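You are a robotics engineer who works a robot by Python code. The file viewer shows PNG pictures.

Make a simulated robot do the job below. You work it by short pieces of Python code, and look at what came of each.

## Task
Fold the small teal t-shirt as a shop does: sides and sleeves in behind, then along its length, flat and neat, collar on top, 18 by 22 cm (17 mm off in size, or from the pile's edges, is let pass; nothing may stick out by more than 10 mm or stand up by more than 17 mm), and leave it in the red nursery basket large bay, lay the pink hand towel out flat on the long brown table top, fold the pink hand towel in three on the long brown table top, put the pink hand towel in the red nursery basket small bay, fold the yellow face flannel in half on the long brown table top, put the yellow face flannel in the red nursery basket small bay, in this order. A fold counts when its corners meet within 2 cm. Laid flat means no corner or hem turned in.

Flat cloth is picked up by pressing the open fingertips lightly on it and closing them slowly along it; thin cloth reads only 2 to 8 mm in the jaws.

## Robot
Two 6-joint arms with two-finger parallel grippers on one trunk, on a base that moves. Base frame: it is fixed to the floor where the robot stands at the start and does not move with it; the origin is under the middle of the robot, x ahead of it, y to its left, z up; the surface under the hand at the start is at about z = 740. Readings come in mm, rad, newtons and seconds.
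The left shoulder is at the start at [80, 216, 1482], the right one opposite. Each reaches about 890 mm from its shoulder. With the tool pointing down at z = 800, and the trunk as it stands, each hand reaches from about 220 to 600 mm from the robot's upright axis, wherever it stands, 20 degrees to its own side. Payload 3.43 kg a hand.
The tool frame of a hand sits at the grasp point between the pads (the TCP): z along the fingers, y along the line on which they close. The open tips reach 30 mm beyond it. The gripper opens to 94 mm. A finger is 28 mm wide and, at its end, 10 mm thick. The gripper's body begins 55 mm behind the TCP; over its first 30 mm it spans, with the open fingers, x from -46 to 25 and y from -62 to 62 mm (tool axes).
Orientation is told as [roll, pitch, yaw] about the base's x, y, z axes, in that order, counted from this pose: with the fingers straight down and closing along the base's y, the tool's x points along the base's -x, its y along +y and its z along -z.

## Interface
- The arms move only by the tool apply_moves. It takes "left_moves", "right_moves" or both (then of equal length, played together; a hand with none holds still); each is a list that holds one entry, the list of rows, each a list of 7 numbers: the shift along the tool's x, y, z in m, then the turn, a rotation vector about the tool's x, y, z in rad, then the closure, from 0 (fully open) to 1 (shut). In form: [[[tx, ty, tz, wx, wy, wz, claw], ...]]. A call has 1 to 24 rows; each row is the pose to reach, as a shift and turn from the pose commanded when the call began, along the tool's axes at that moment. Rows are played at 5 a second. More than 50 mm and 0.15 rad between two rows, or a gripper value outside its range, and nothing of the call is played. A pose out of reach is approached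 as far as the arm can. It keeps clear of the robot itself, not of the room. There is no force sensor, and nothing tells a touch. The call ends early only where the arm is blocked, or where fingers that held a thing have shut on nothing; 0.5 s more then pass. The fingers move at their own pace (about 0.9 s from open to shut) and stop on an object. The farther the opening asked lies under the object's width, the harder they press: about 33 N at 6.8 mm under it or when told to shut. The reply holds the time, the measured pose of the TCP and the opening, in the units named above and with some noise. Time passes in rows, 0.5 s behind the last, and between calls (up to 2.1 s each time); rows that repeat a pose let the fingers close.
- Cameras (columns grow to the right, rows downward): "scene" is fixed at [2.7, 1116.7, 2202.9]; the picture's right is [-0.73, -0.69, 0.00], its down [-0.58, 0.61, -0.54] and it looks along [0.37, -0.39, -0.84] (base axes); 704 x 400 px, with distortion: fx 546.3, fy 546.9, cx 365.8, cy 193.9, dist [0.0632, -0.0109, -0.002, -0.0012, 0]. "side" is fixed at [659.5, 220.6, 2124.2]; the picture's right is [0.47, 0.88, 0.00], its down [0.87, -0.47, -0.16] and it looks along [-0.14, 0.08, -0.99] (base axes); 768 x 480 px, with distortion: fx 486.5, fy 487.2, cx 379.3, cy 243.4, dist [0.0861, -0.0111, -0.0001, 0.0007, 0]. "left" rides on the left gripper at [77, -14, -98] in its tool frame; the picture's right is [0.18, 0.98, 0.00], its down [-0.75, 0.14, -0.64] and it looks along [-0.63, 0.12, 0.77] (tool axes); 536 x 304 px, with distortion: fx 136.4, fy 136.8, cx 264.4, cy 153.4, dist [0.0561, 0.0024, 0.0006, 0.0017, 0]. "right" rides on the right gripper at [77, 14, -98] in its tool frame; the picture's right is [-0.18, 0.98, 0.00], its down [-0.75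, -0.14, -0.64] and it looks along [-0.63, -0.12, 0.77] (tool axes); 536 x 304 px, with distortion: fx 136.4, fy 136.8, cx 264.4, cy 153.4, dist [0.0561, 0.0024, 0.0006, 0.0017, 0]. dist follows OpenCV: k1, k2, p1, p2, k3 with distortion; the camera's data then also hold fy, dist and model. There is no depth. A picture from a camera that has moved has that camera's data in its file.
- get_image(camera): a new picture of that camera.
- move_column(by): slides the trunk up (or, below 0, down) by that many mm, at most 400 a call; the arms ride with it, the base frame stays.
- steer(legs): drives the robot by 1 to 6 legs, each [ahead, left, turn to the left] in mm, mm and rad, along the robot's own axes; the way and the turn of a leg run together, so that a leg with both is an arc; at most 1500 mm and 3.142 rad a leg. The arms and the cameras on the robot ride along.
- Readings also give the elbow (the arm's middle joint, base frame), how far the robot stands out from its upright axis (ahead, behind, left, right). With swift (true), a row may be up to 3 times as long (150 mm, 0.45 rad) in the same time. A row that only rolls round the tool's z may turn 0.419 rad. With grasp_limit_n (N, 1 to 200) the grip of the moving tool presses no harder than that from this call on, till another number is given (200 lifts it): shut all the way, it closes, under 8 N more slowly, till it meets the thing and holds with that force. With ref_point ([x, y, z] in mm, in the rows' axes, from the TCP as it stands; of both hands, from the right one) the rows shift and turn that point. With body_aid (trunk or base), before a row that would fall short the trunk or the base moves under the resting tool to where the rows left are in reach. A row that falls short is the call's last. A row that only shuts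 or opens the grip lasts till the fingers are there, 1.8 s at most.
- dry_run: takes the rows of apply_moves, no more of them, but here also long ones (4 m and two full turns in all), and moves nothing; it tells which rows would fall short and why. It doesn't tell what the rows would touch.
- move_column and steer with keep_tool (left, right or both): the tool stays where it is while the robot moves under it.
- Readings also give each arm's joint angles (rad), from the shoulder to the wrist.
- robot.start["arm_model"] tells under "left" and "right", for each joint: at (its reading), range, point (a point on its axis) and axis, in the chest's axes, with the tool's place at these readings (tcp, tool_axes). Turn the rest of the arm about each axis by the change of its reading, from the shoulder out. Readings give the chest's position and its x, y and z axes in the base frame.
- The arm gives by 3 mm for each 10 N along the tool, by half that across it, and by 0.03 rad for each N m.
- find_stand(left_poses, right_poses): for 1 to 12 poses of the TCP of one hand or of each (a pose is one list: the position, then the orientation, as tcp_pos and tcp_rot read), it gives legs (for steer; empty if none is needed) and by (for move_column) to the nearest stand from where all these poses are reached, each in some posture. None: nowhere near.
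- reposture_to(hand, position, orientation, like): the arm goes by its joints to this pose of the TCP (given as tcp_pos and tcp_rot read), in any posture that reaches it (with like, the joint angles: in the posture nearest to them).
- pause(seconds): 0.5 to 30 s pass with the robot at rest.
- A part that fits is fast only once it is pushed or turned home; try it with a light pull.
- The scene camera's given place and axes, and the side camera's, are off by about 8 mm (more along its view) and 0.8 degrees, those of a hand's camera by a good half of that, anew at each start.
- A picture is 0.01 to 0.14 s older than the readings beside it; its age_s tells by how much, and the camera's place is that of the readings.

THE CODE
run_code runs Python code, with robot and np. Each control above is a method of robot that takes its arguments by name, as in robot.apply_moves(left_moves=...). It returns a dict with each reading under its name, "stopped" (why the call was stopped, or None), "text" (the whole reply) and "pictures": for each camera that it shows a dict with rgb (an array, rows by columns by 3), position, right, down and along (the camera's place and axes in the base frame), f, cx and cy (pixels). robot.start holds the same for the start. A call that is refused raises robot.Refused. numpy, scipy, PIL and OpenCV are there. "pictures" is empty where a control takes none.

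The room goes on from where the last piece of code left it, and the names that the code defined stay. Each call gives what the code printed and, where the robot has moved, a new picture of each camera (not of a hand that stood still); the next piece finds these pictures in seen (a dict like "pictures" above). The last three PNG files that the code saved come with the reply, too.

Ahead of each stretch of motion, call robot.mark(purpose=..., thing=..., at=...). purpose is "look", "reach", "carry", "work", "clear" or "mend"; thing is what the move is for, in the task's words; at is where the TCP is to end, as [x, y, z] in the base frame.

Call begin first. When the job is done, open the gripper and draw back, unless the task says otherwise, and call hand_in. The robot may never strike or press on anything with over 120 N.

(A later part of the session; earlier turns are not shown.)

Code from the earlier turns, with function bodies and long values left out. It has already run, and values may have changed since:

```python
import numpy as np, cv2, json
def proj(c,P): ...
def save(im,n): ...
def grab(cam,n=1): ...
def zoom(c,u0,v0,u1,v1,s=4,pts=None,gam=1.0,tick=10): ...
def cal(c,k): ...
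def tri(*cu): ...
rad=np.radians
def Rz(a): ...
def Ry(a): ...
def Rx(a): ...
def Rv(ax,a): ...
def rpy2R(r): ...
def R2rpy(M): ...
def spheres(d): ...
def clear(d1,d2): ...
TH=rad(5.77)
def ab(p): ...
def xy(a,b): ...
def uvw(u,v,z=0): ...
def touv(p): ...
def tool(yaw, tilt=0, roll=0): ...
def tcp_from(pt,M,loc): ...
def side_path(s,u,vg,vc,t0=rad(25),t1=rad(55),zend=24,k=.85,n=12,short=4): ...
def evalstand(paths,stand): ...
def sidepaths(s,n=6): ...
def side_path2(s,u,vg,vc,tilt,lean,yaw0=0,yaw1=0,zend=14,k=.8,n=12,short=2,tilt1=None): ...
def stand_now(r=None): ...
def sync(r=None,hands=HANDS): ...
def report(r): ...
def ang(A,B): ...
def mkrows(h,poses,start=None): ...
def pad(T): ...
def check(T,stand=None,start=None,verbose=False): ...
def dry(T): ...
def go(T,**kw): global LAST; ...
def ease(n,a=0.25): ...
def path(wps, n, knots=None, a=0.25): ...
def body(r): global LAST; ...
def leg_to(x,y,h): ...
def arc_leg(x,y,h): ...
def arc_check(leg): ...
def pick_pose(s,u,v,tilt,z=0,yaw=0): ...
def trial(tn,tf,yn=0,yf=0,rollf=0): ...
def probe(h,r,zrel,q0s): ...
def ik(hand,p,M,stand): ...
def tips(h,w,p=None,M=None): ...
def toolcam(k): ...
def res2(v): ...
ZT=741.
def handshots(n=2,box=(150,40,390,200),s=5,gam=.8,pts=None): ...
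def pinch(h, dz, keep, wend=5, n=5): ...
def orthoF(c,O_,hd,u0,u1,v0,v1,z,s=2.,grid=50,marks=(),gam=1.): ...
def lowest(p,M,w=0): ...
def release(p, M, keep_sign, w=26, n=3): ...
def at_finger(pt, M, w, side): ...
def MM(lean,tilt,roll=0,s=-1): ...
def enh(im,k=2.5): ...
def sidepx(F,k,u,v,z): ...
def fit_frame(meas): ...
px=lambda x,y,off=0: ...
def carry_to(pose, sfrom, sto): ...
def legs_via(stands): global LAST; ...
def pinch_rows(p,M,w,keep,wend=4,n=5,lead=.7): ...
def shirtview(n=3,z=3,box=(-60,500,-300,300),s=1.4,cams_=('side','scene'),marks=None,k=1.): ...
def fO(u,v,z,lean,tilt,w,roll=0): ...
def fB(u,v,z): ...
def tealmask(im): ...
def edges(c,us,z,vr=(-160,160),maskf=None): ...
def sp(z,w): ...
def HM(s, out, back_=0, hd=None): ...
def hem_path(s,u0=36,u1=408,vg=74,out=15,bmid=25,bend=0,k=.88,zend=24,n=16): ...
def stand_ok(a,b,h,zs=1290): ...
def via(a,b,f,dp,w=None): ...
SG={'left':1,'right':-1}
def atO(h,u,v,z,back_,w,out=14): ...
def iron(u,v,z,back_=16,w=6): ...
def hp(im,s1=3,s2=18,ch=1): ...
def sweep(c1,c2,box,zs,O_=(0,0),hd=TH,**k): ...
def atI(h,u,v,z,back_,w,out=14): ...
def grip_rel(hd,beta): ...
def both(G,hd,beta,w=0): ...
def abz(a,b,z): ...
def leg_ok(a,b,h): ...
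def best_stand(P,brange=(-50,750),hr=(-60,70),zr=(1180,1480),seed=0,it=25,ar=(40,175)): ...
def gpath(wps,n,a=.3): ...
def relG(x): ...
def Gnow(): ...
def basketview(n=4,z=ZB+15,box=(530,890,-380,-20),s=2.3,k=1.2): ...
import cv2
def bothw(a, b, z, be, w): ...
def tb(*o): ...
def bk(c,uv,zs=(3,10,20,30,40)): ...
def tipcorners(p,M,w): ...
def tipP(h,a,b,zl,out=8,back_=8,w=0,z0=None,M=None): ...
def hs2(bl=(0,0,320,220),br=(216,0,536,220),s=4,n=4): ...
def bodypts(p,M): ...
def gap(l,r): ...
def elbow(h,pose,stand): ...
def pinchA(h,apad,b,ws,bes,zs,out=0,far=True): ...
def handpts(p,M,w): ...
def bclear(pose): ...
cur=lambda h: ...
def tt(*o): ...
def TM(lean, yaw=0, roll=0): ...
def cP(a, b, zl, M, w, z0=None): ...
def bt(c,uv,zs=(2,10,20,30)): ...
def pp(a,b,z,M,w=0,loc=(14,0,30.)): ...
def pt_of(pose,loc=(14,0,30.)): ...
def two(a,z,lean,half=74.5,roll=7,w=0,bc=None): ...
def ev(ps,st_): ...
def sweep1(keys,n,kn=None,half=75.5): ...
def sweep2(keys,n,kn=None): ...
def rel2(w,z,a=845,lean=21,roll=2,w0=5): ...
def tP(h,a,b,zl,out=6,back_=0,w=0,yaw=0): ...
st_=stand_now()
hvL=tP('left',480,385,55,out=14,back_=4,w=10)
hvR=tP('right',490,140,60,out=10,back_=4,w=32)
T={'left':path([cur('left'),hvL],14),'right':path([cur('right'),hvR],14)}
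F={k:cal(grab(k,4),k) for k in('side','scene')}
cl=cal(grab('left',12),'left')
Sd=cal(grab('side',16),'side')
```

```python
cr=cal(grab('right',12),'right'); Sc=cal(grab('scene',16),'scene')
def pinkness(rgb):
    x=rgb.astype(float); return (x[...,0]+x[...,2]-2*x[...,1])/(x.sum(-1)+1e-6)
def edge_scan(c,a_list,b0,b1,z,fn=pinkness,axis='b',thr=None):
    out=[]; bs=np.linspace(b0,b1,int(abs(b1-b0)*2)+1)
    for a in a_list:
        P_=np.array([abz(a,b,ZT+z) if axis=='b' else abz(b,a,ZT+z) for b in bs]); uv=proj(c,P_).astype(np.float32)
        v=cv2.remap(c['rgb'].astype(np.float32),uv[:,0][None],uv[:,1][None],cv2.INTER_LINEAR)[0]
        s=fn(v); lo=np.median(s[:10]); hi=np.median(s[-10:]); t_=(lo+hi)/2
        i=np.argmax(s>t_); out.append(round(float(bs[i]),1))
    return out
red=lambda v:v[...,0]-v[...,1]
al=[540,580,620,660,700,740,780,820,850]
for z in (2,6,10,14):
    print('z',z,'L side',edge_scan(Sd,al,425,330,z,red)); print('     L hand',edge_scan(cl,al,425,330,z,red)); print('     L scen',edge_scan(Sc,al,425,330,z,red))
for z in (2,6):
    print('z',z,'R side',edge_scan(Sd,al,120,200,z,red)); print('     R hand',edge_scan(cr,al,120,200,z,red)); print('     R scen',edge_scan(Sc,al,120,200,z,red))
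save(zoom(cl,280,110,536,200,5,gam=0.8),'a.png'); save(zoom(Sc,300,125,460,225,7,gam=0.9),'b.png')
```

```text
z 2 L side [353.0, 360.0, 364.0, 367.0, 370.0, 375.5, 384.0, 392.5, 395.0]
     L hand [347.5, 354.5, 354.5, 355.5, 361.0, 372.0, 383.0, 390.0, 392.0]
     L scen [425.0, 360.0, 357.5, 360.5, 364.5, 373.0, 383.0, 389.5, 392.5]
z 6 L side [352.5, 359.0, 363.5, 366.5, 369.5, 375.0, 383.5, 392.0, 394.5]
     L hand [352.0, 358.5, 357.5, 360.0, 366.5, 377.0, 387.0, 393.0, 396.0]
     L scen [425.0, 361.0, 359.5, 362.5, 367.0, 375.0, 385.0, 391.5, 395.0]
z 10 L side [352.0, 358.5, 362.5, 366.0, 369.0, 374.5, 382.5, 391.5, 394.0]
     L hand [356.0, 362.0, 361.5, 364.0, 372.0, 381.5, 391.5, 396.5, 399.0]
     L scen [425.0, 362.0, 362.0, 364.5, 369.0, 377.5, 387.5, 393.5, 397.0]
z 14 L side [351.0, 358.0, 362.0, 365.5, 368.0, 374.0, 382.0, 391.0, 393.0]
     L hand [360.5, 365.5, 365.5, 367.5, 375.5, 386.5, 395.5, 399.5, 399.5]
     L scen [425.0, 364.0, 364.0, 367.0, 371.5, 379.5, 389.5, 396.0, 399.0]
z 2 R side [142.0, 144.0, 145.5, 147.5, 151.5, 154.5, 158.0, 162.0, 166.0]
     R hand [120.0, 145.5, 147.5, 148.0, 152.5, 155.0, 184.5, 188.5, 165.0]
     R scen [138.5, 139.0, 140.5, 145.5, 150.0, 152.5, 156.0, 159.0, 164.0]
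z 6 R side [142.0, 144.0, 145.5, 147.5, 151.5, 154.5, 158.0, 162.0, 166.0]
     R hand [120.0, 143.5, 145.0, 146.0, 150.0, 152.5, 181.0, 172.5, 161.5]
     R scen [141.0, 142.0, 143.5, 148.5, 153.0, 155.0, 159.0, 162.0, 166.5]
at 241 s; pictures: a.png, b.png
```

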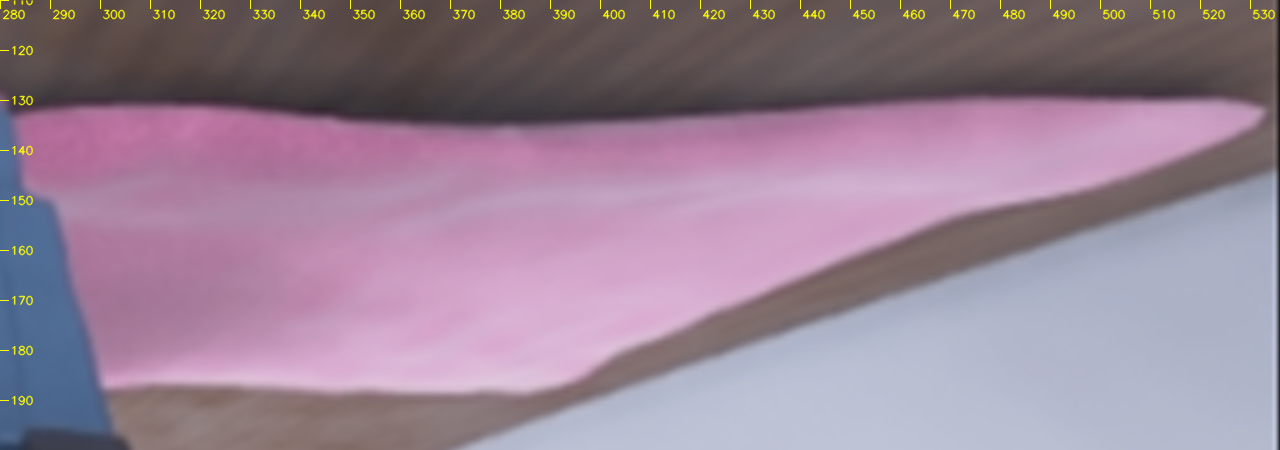

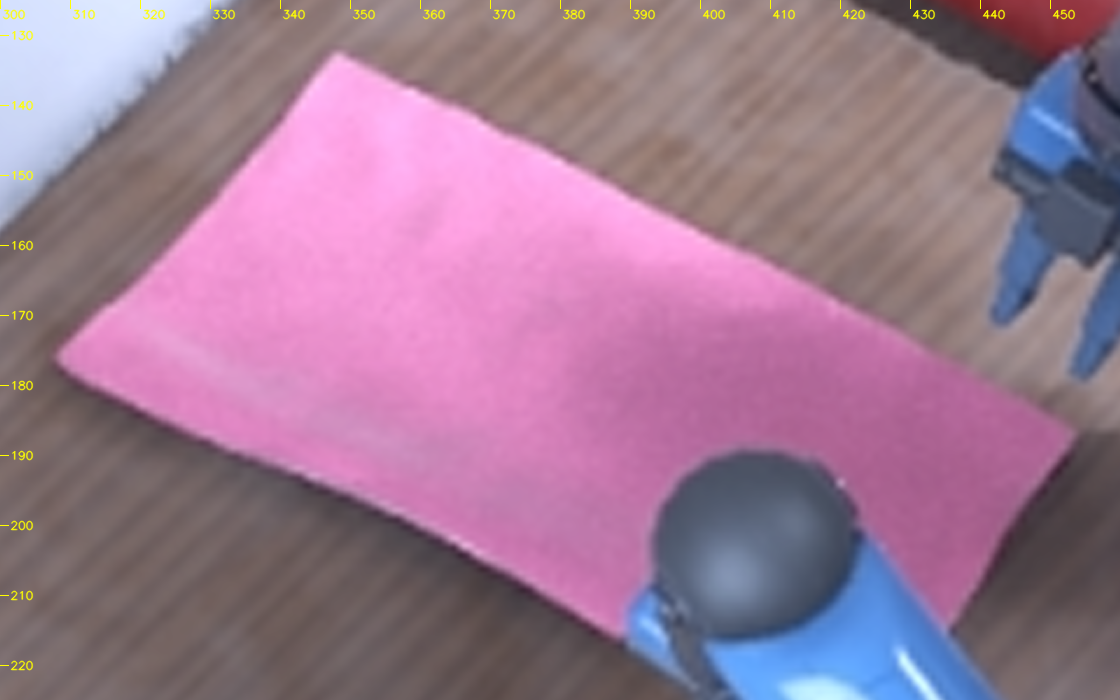

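```python
save(zoom(cr,225,85,320,195,8,gam=1.3),'a.png')
save(zoom(Sd,322,215,412,290,11,gam=0.9),'b.png')
bl=[160,190,220,250]
for z in (2,8,14):
    print(z,'side',edge_scan(Sd,[180,200,220,250,280,300,320,330],425,490,z,red,axis='a'),'scene',edge_scan(Sc,[150,180,200,220,245],430,495,z,red,axis='a'))
print(bt(cr,(286.5,100.5),(0,3,6,10)),tt((cr,(286.5,100.5)),(Sc,(453.7,186.3))))
```

```text
2 side [463.0, 461.5, 458.5, 456.0, 454.5, 453.0, 451.5, 452.0] scene [467.5, 467.5, 466.0, 462.0, 458.0]
8 side [463.5, 462.5, 459.5, 457.0, 455.0, 454.0, 452.5, 453.0] scene [466.5, 466.0, 465.0, 461.5, 458.0]
14 side [464.5, 463.5, 460.5, 458.0, 456.0, 455.0, 453.5, 454.0] scene [465.5, 464.5, 464.0, 461.0, 456.5]
[(0, [[466, 142]]), (3, [[466, 141]]), (6, [[466, 139]]), (10, [[466, 136]])] ([467.2, 138.6], 6.9, [1.0, 0.4])
at 241 s; pictures: a.png, b.png
```

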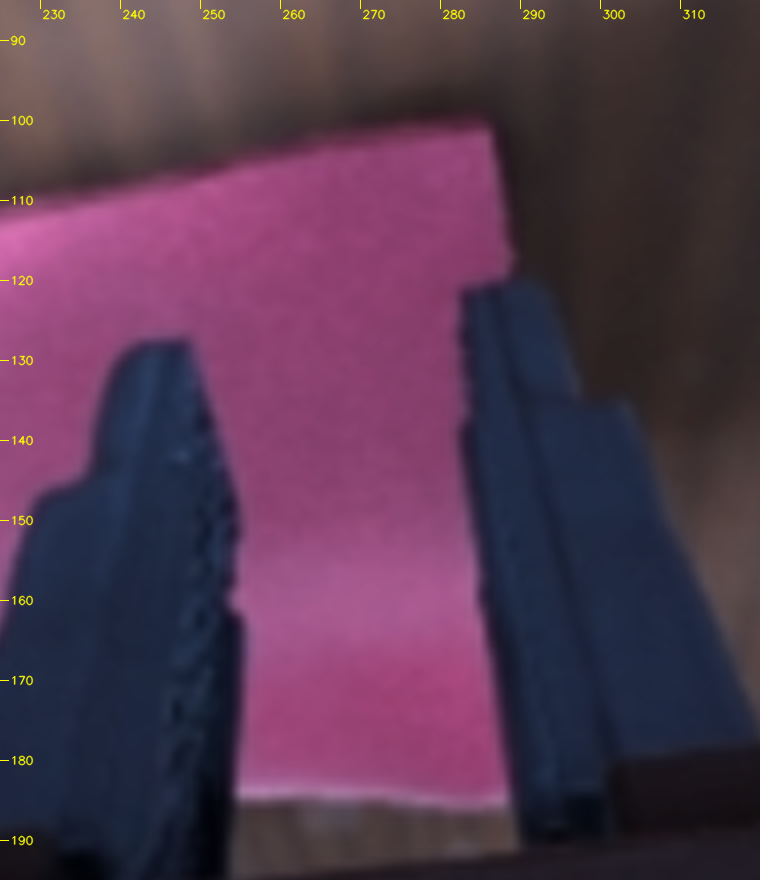

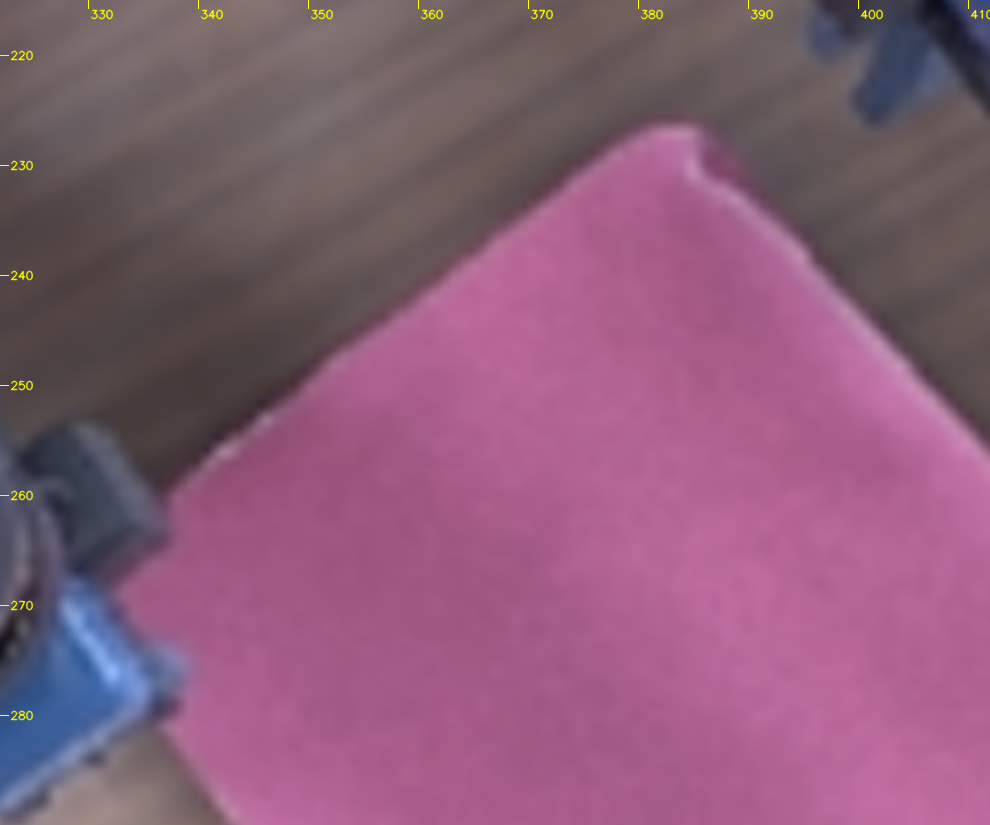

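```python
pinR=tP('right',610,250,0.8,out=10,back_=0,w=20)
l1=tP('left',497,376,14,out=3,w=0); l2=tP('left',497,366,5,out=-1,w=0); l3=tP('left',497,348,5,out=-2,w=0); l4=tP('left',497,348,0.3,out=-2,w=0)
T={'left':path([cur('left'),l1,l2],5)+path([l2,l3],2)+[l4],'right':path([cur('right'),tP('right',595,238,32,out=10,w=22),tP('right',610,250,5,out=10,w=20)],7)+[pinR]}
check(T); print(gap(l4,pinR))
rr=robot.dry_run(**{h+'_moves':[mkrows(h,T[h])] for h in T}); print(rr['text'])
if 'every row' in rr['text']:
    robot.mark(purpose='mend',thing='pink hand towel',at=[float(x) for x in l4[0]])
    r=go(T); cl=cal(grab('left',4),'left'); Sd=cal(grab('side',4),'side')
    save(zoom(cl,170,80,370,200,5,gam=0.8),'a.png')
```

```text
rows 8 margin {'left': 0.16, 'right': 0.11} clear 27 step 34.8 0.064
18
every row is in reach
t 243.7 stopped None stand [ 134.4  286.8    0.1 1298.5]
  left [459.8 395.4 773.2] err [0.2 0.2 1.4] [-0.001 -0.005  0.002] w 0.0 q [-0.525, -0.168, 0.0, 1.99, -0.031, -1.833, -1.051]
  right [583.1 305.1 775.4] err [0.8 0.2 1.6] [ 0.     0.    -0.002] w 17.2 q [-0.396, 0.122, 0.0, 1.67, 0.162, -1.723, -1.145]
at 244 s; pictures: scene, right, left, side, a.png
```

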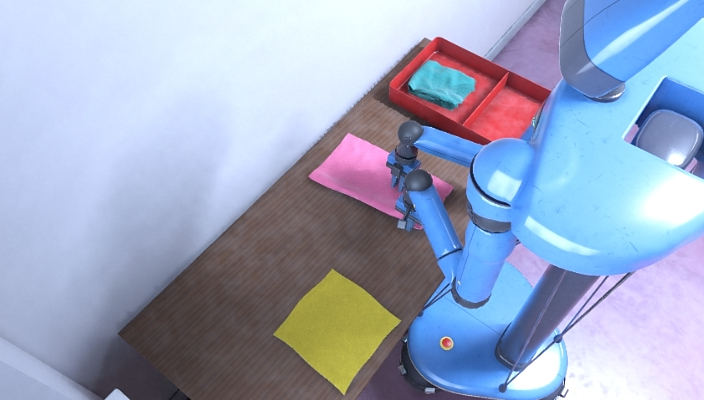

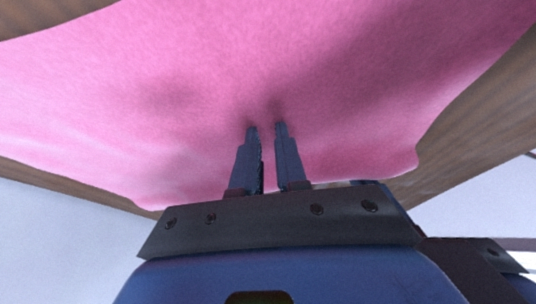

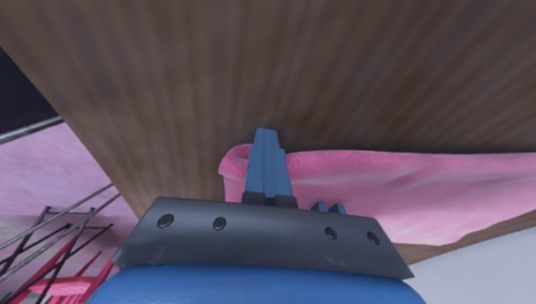

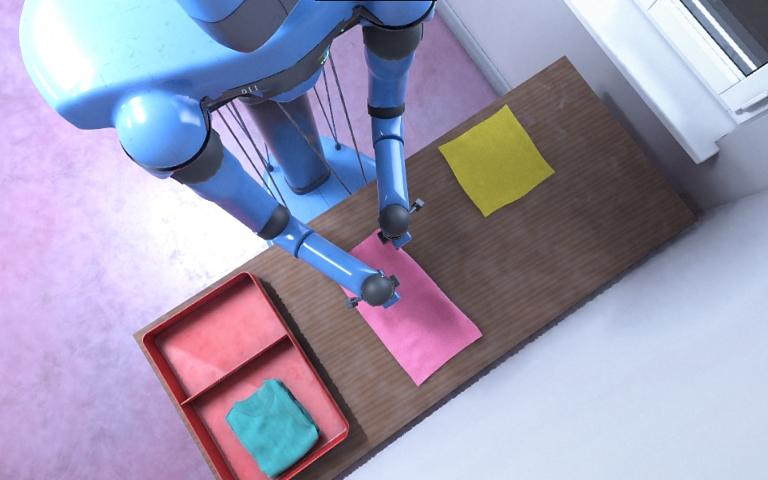

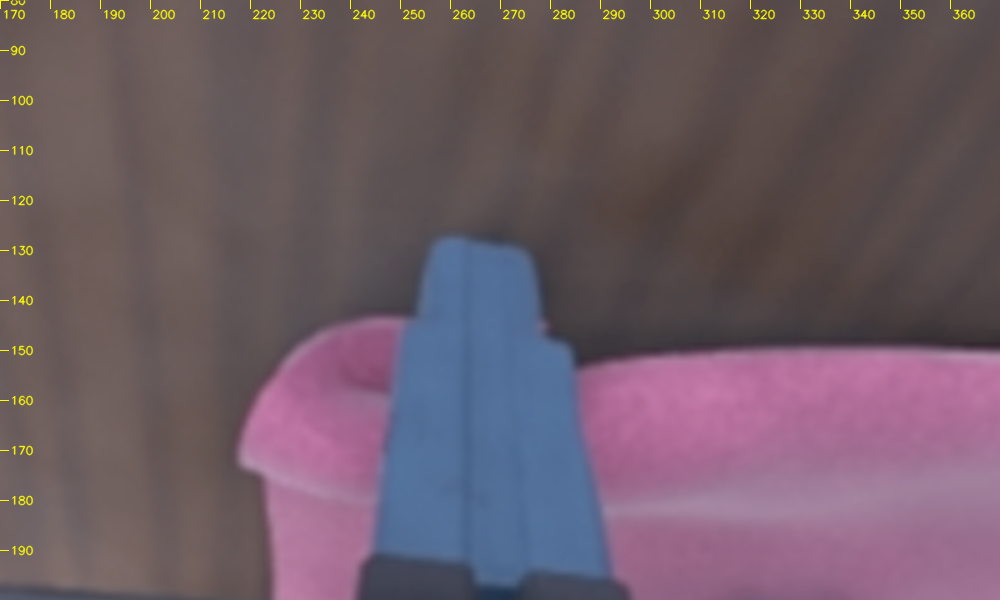

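```python
cl=cal(grab('left',10),'left'); cr=cal(grab('right',10),'right')
for uv in [(279,145),(250,144),(238,145),(228,151),(218,171),(239,155),(248,158),(287,154),(320,150),(360,150)]: print(uv,bt(cl,uv,(1,4,10,20,30)))
tc=tipcorners(*cur('left')); print(ab(tc).round(),proj(cl,tc).round())
save(zoom(cl,205,120,305,200,10,pts=proj(cl,tc),gam=0.8),'a.png'); save(zoom(cr,330,110,470,210,7,gam=0.9),'b.png')
```

```text
(279, 145) [(1, [[515, 343]]), (4, [[514, 345]]), (10, [[512, 349]]), (20, [[510, 355]]), (30, [[507, 362]])]
(250, 144) [(1, [[483, 339]]), (4, [[483, 341]]), (10, [[483, 345]]), (20, [[483, 352]]), (30, [[483, 358]])]
(238, 145) [(1, [[471, 335]]), (4, [[471, 337]]), (10, [[472, 341]]), (20, [[473, 349]]), (30, [[474, 356]])]
(228, 151) [(1, [[461, 325]]), (4, [[461, 327]]), (10, [[462, 332]]), (20, [[464, 340]]), (30, [[466, 348]])]
(218, 171) [(1, [[449, 292]]), (4, [[450, 295]]), (10, [[452, 301]]), (20, [[454, 312]]), (30, [[457, 322]])]
(239, 155) [(1, [[473, 322]]), (4, [[473, 324]]), (10, [[474, 329]]), (20, [[474, 337]]), (30, [[475, 345]])]
(248, 158) [(1, [[484, 319]]), (4, [[484, 321]]), (10, [[483, 326]]), (20, [[483, 335]]), (30, [[483, 343]])]
(287, 154) [(1, [[527, 333]]), (4, [[526, 335]]), (10, [[523, 339]]), (20, [[520, 346]]), (30, [[516, 354]])]
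(320, 150) [(1, [[561, 344]]), (4, [[559, 346]]), (10, [[555, 350]]), (20, [[549, 356]]), (30, [[542, 363]])]
(360, 150) [(1, [[603, 352]]), (4, [[601, 354]]), (10, [[595, 357]]), (20, [[585, 363]]), (30, [[575, 368]])]
[[497. 334.]
 [487. 334.]
 [497. 334.]
 [507. 334.]
 [497. 362.]
 [487. 362.]
 [497. 362.]
 [507. 362.]] [[262. 149.]
 [253. 148.]
 [262. 149.]
 [270. 150.]
 [267. 127.]
 [256. 125.]
 [267. 127.]
 [276. 128.]]
at 244 s; pictures: a.png, b.png
```

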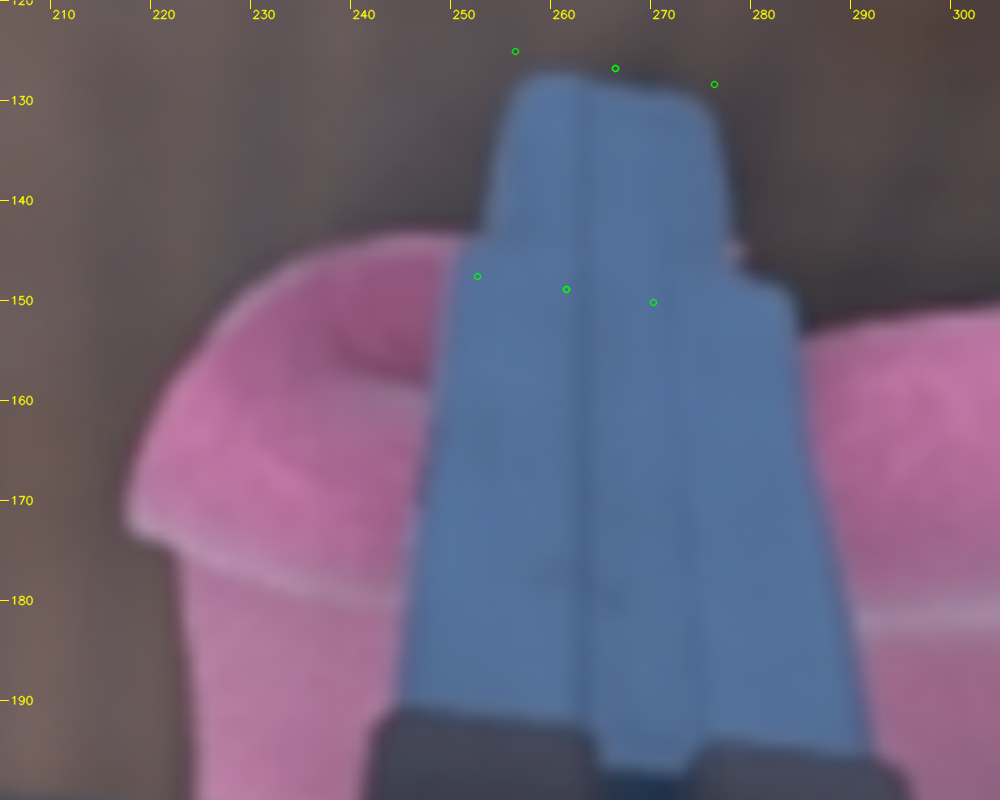

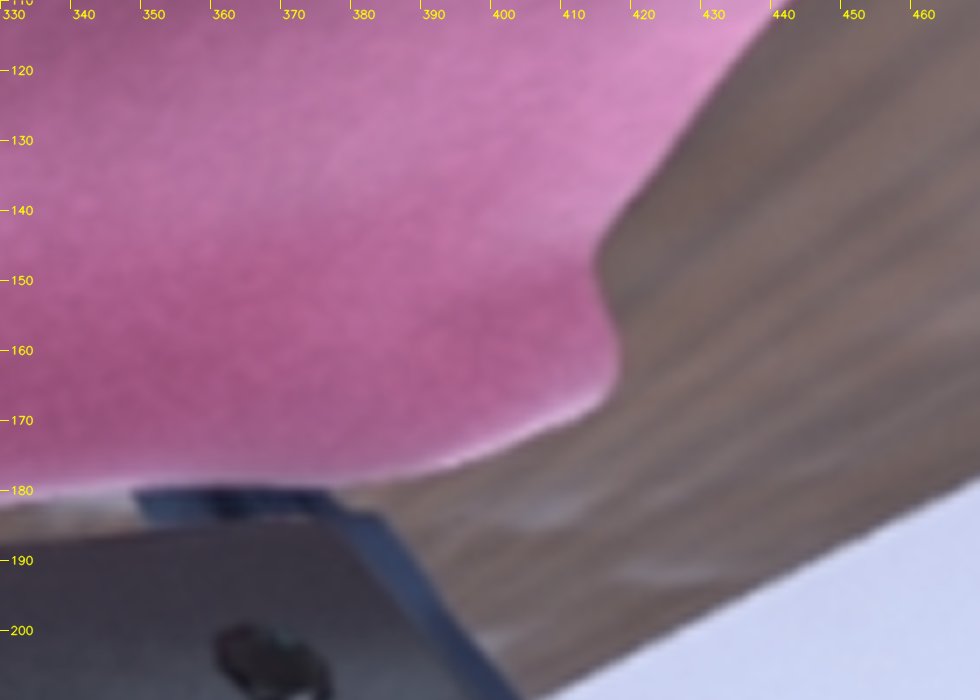

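```python
l5=tP('left',497,347,-1.5,out=-3,w=0); l6=tP('left',486,380,-1.0,out=-3,w=0)
T={'left':[l5]+path([l5,l6],5)}
r=go(T); cl=cal(grab('left',6),'left'); Sd=cal(grab('side',6),'side')
save(zoom(cl,170,80,370,200,5,gam=0.8),'a.png'); save(orthoF(Sd,(0,0),TH,380,900,80,460,ZT+3,s=1.7,gam=1.1),'c.png')
```

```text
t 245.4 stopped None stand [ 134.5  286.6    0.1 1298.4]
  left [445.9 424.4 773.2] err [ 0.4 -1.   2.5] [-0.007 -0.006  0.002] w 0.0 q [-0.456, -0.232, 0.0, 2.046, -0.044, -1.831, -1.122]
  right [583.1 305.  775.4] err [0.8 0.1 1.6] [ 0.001 -0.002 -0.002] w 19.9 q [-0.396, 0.122, 0.0, 1.672, 0.162, -1.723, -1.145]
at 245 s; pictures: scene, left, side, a.png, c.png
```

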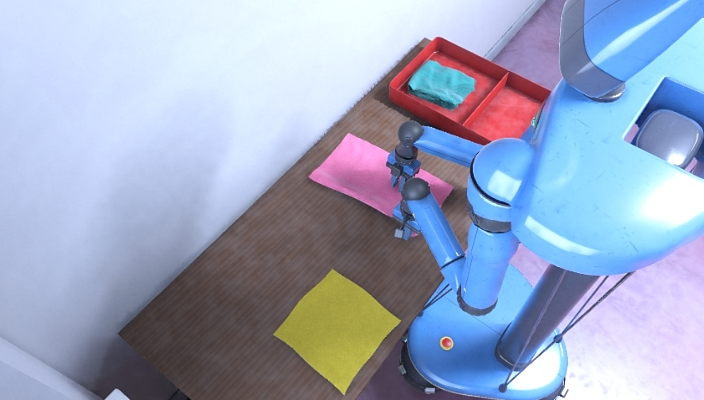

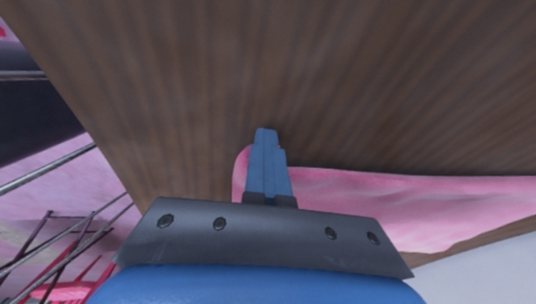

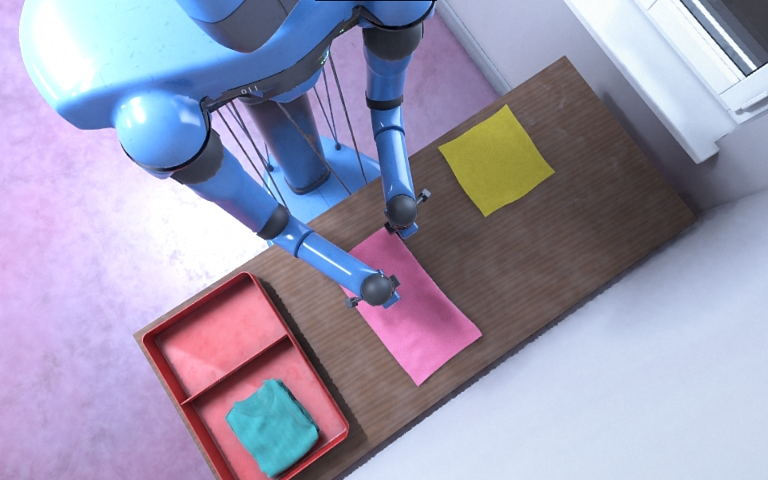

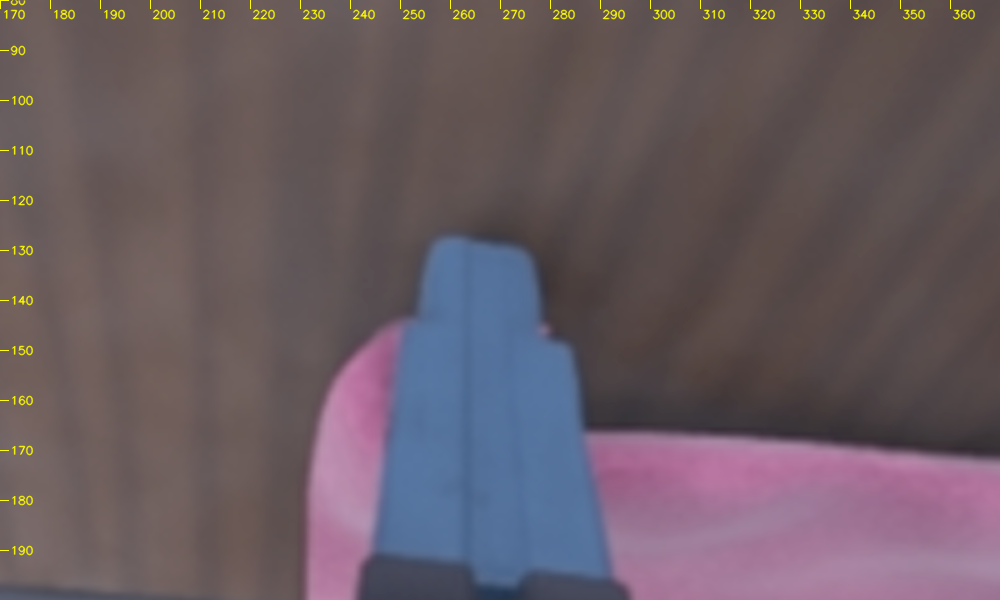

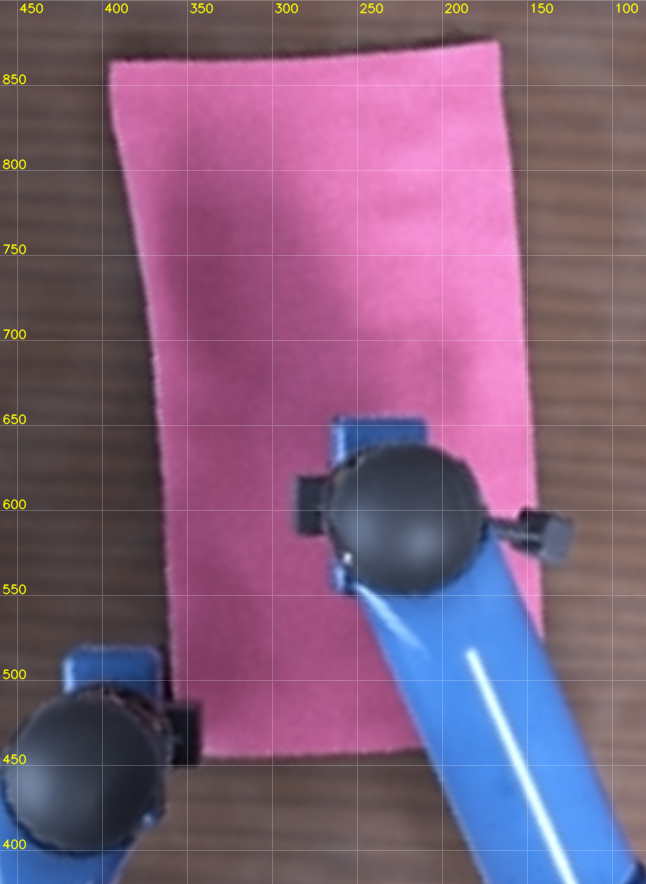

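```python
cr0=cal(grab('right',4),'right')
l7=tP('left',462,388,-1.0,out=-3,w=0); l8=tP('left',435,388,-1.0,out=-3,w=0)
T={'left':path([cur('left'),l7,l8],6)}
r=go(T); cl=cal(grab('left',6),'left'); Sd=cal(grab('side',6),'side'); cr=cal(grab('right',4),'right')
save(zoom(cl,170,80,370,200,5,gam=0.8),'a.png'); save(np.hstack([zoom(c,330,110,490,210,4,gam=0.9) for c in (cr0,cr)]),'b.png'); save(orthoF(Sd,(0,0),TH,340,900,80,460,ZT+3,s=1.7,gam=1.1),'c.png')
```

```text
t 247.0 stopped None stand [ 134.8  286.8    0.1 1298.4]
  left [395.8 427.8 773.3] err [ 1.9 -0.4  2.6] [-0.004 -0.009  0.004] w 0.0 q [-0.525, -0.37, 0.0, 2.154, -0.047, -1.799, -1.051]
  right [583.  305.1 775.4] err [0.7 0.2 1.6] [ 0.     0.    -0.002] w 20.1 q [-0.396, 0.12, 0.0, 1.672, 0.162, -1.724, -1.143]
at 247 s; pictures: scene, left, side, a.png, b.png, c.png
```

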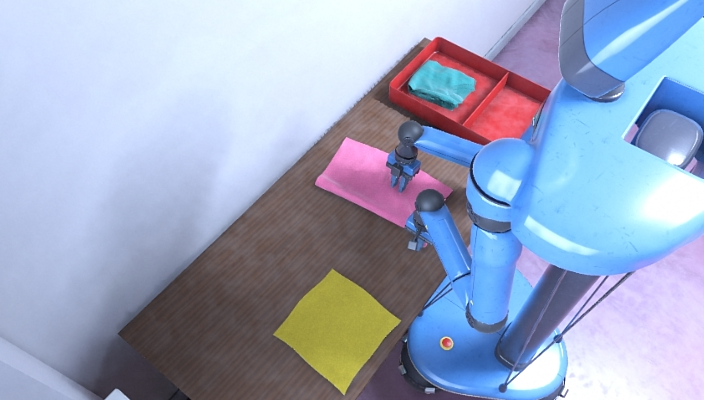

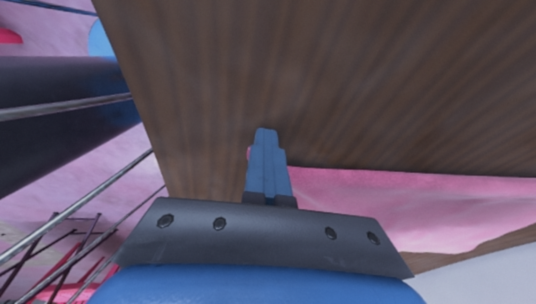

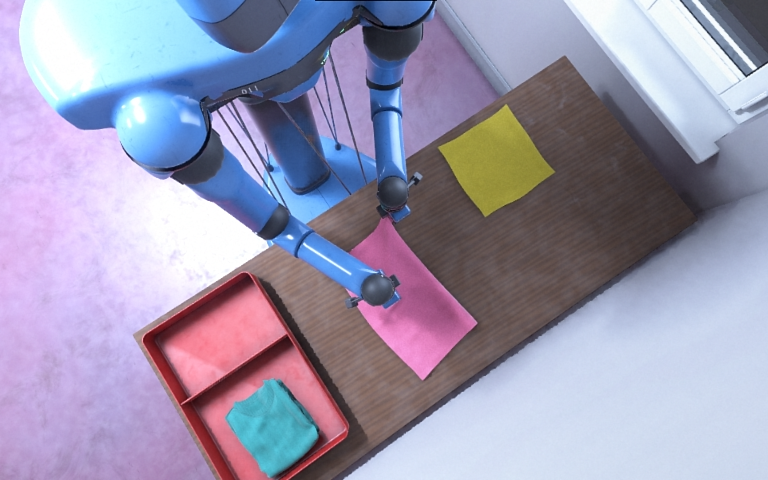

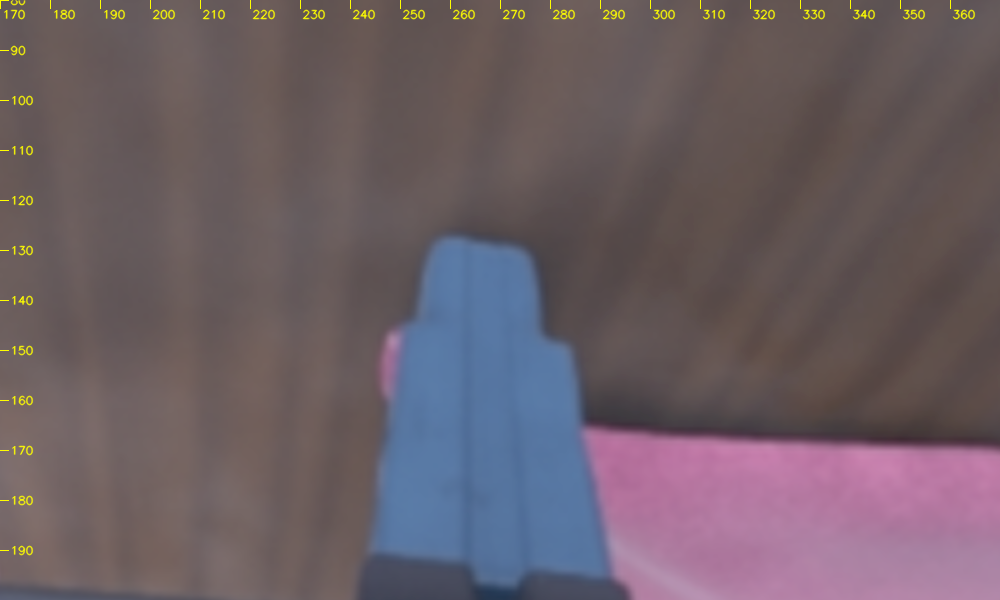

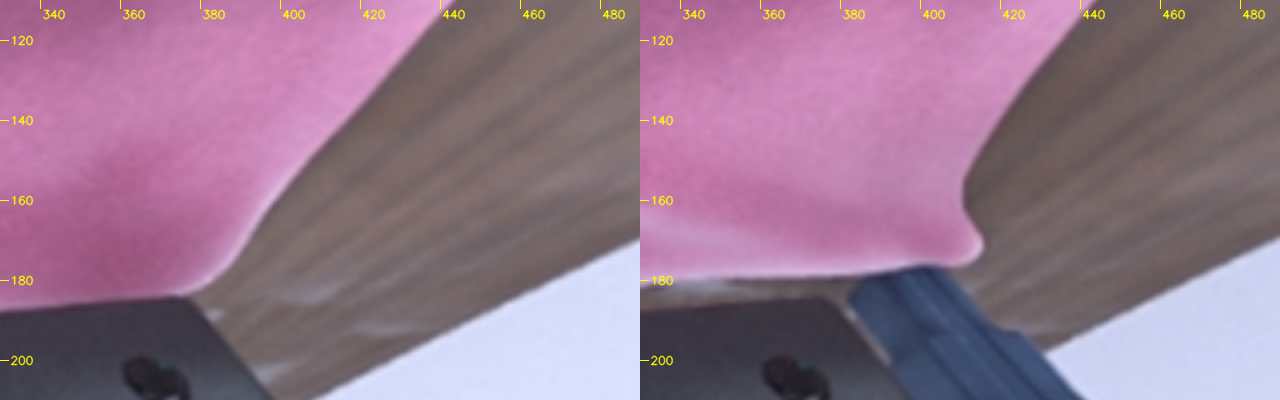

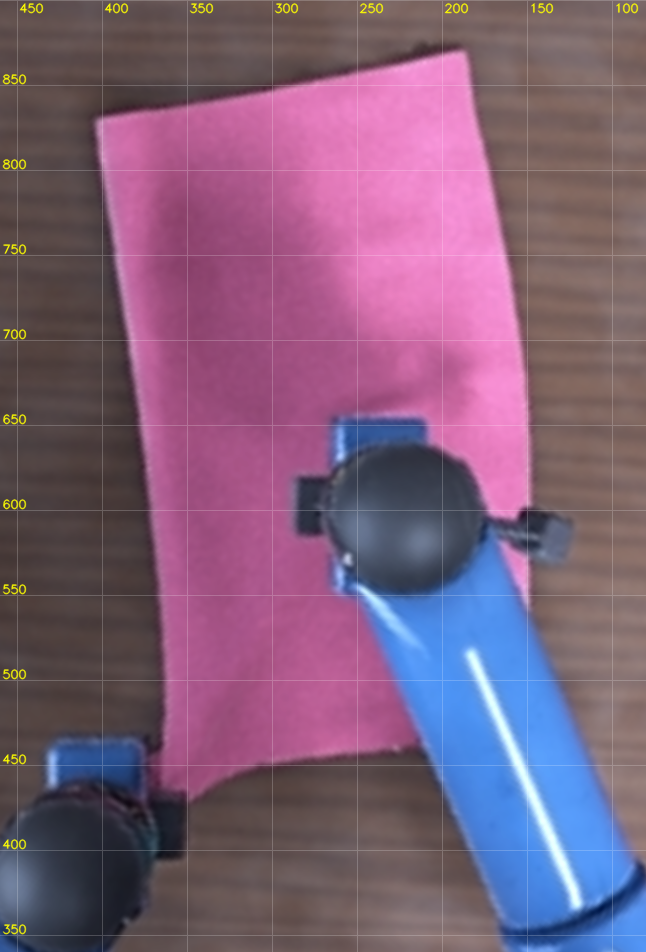

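```python
hvL=tP('left',455,410,60,out=10,back_=2,w=32); hvR=tP('right',495,135,60,out=10,back_=2,w=32)
T={'left':path([cur('left'),tP('left',435,392,18,out=0,w=4),hvL],7),'right':path([cur('right'),tP('right',603,243,22,out=10,w=22),hvR],7)}
check(T)
r=go(T); cl,cr=hs2((170,50,390,210),(150,50,370,210),s=5,n=4)
F={k:cal(grab(k,6),k) for k in('side','scene')}
save(np.hstack([orthoF(F[k],(0,0),TH,360,900,80,460,ZT+3,s=1.7,gam=1.1) for k in F]),'c.png')
```

```text
rows 7 margin {'left': 0.11, 'right': 0.08} clear 96 step 37.5 0.039
t 248.8 stopped None stand [ 135.4  287.     0.1 1298.4]
  left [410.8 458.9 833.7] err [ 0.9  0.2 -0.2] [ 0.008 -0.001 -0.   ] w 32.0 q [-0.183, -0.38, 0.0, 2.346, 0.168, -1.892, -1.332]
  right [478.3 179.4 834.3] err [-0.1  0.6  0.4] [ 0.002  0.001 -0.004] w 32.1 q [-0.157, -0.262, 0.0, 2.257, 0.182, -1.929, -1.346]
at 249 s; pictures: scene, right, left, side, a.png, b.png, c.png
```

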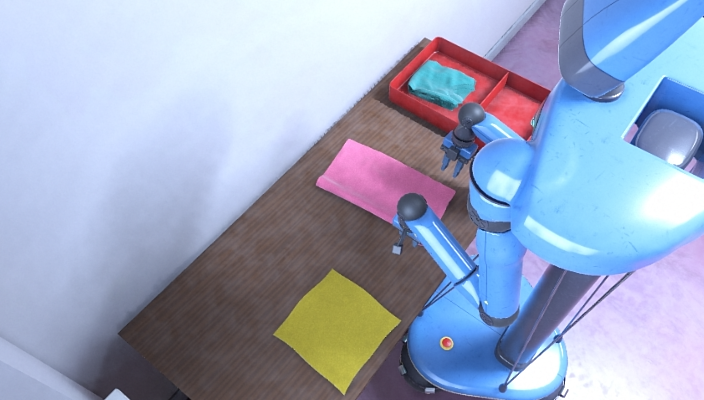

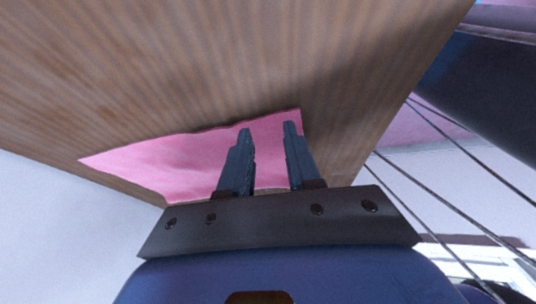

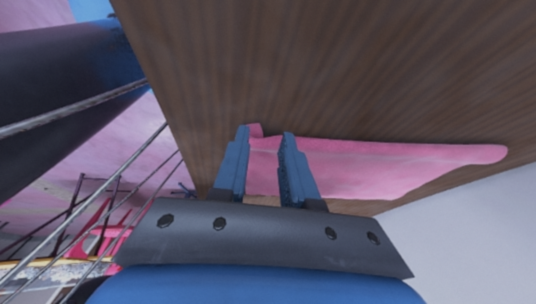

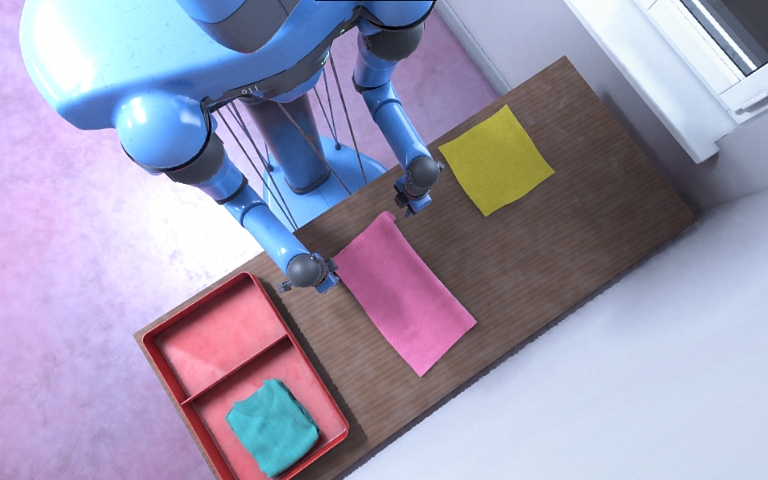

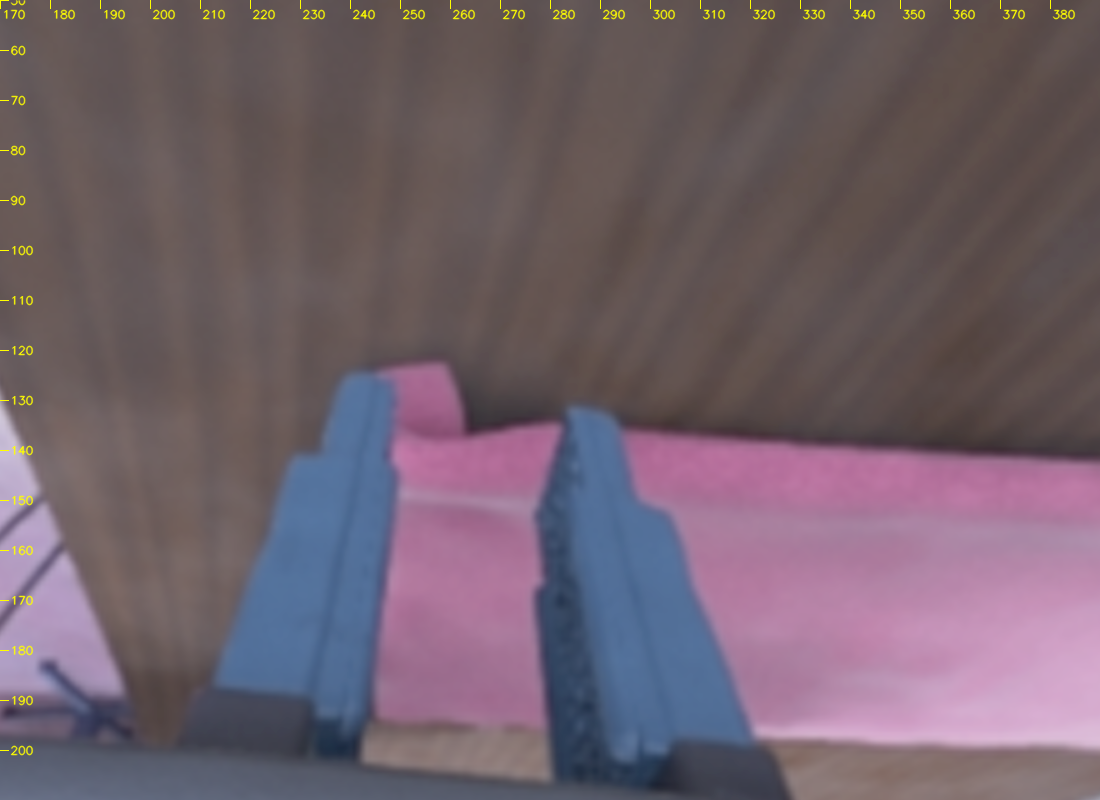

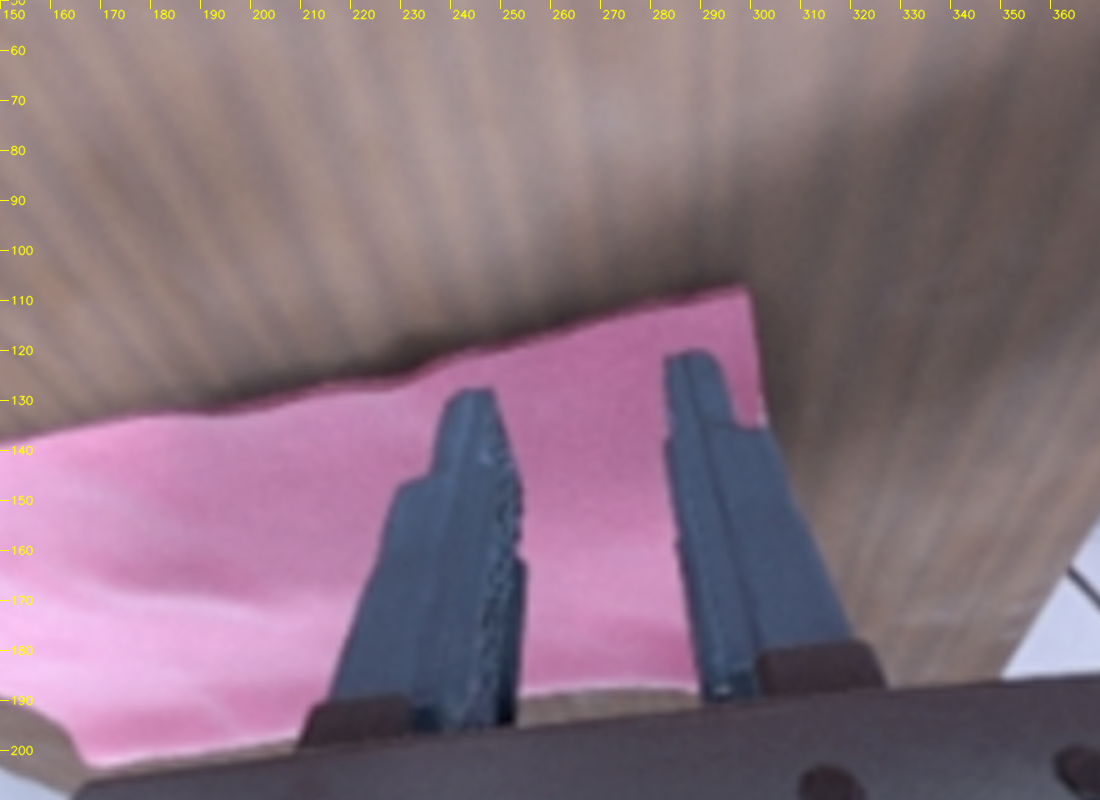

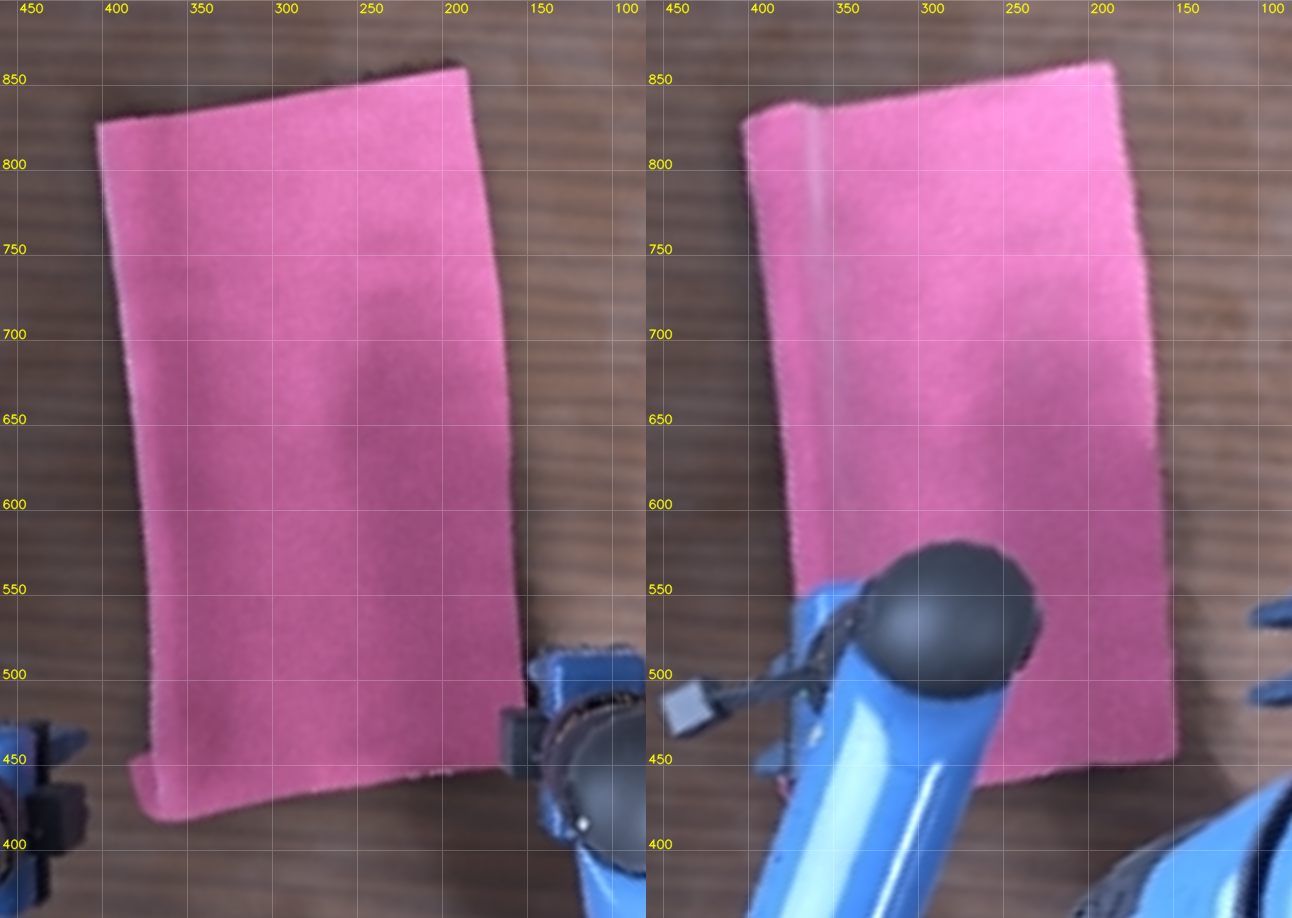

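```python
cl=cal(grab('left',8),'left'); Sd=F['side']
for uv in [(259.5,122.5),(246,124.5),(263,137),(255,137.5),(280,135)]: print(uv,bt(cl,uv,(2,5,10,15)))
print('R corner',bt(cr,(299.5,107.5),(2,5)),'R near edge',bt(cr,(302.5,133),(2,5)))
save(zoom(cl,440,125,520,185,10,gam=0.8),'a.png'); save(orthoF(Sd,(0,0),TH,400,500,320,420,ZT+3,s=8,grid=20,gam=1.0),'c.png')
```

```text
(259.5, 122.5) [(2, [[454, 385]]), (5, [[454, 387]]), (10, [[453, 391]]), (15, [[453, 395]])]
(246, 124.5) [(2, [[435, 378]]), (5, [[435, 380]]), (10, [[435, 384]]), (15, [[435, 388]])]
(263, 137) [(2, [[464, 358]]), (5, [[464, 360]]), (10, [[463, 365]]), (15, [[462, 370]])]
(255, 137.5) [(2, [[451, 354]]), (5, [[451, 357]]), (10, [[451, 362]]), (15, [[450, 366]])]
(280, 135) [(2, [[490, 367]]), (5, [[489, 369]]), (10, [[488, 374]]), (15, [[486, 378]])]
R corner [(2, [[452, 150]]), (5, [[453, 148]])] R near edge [(2, [[447, 198]]), (5, [[448, 195]])]
at 249 s; pictures: a.png, c.png
```

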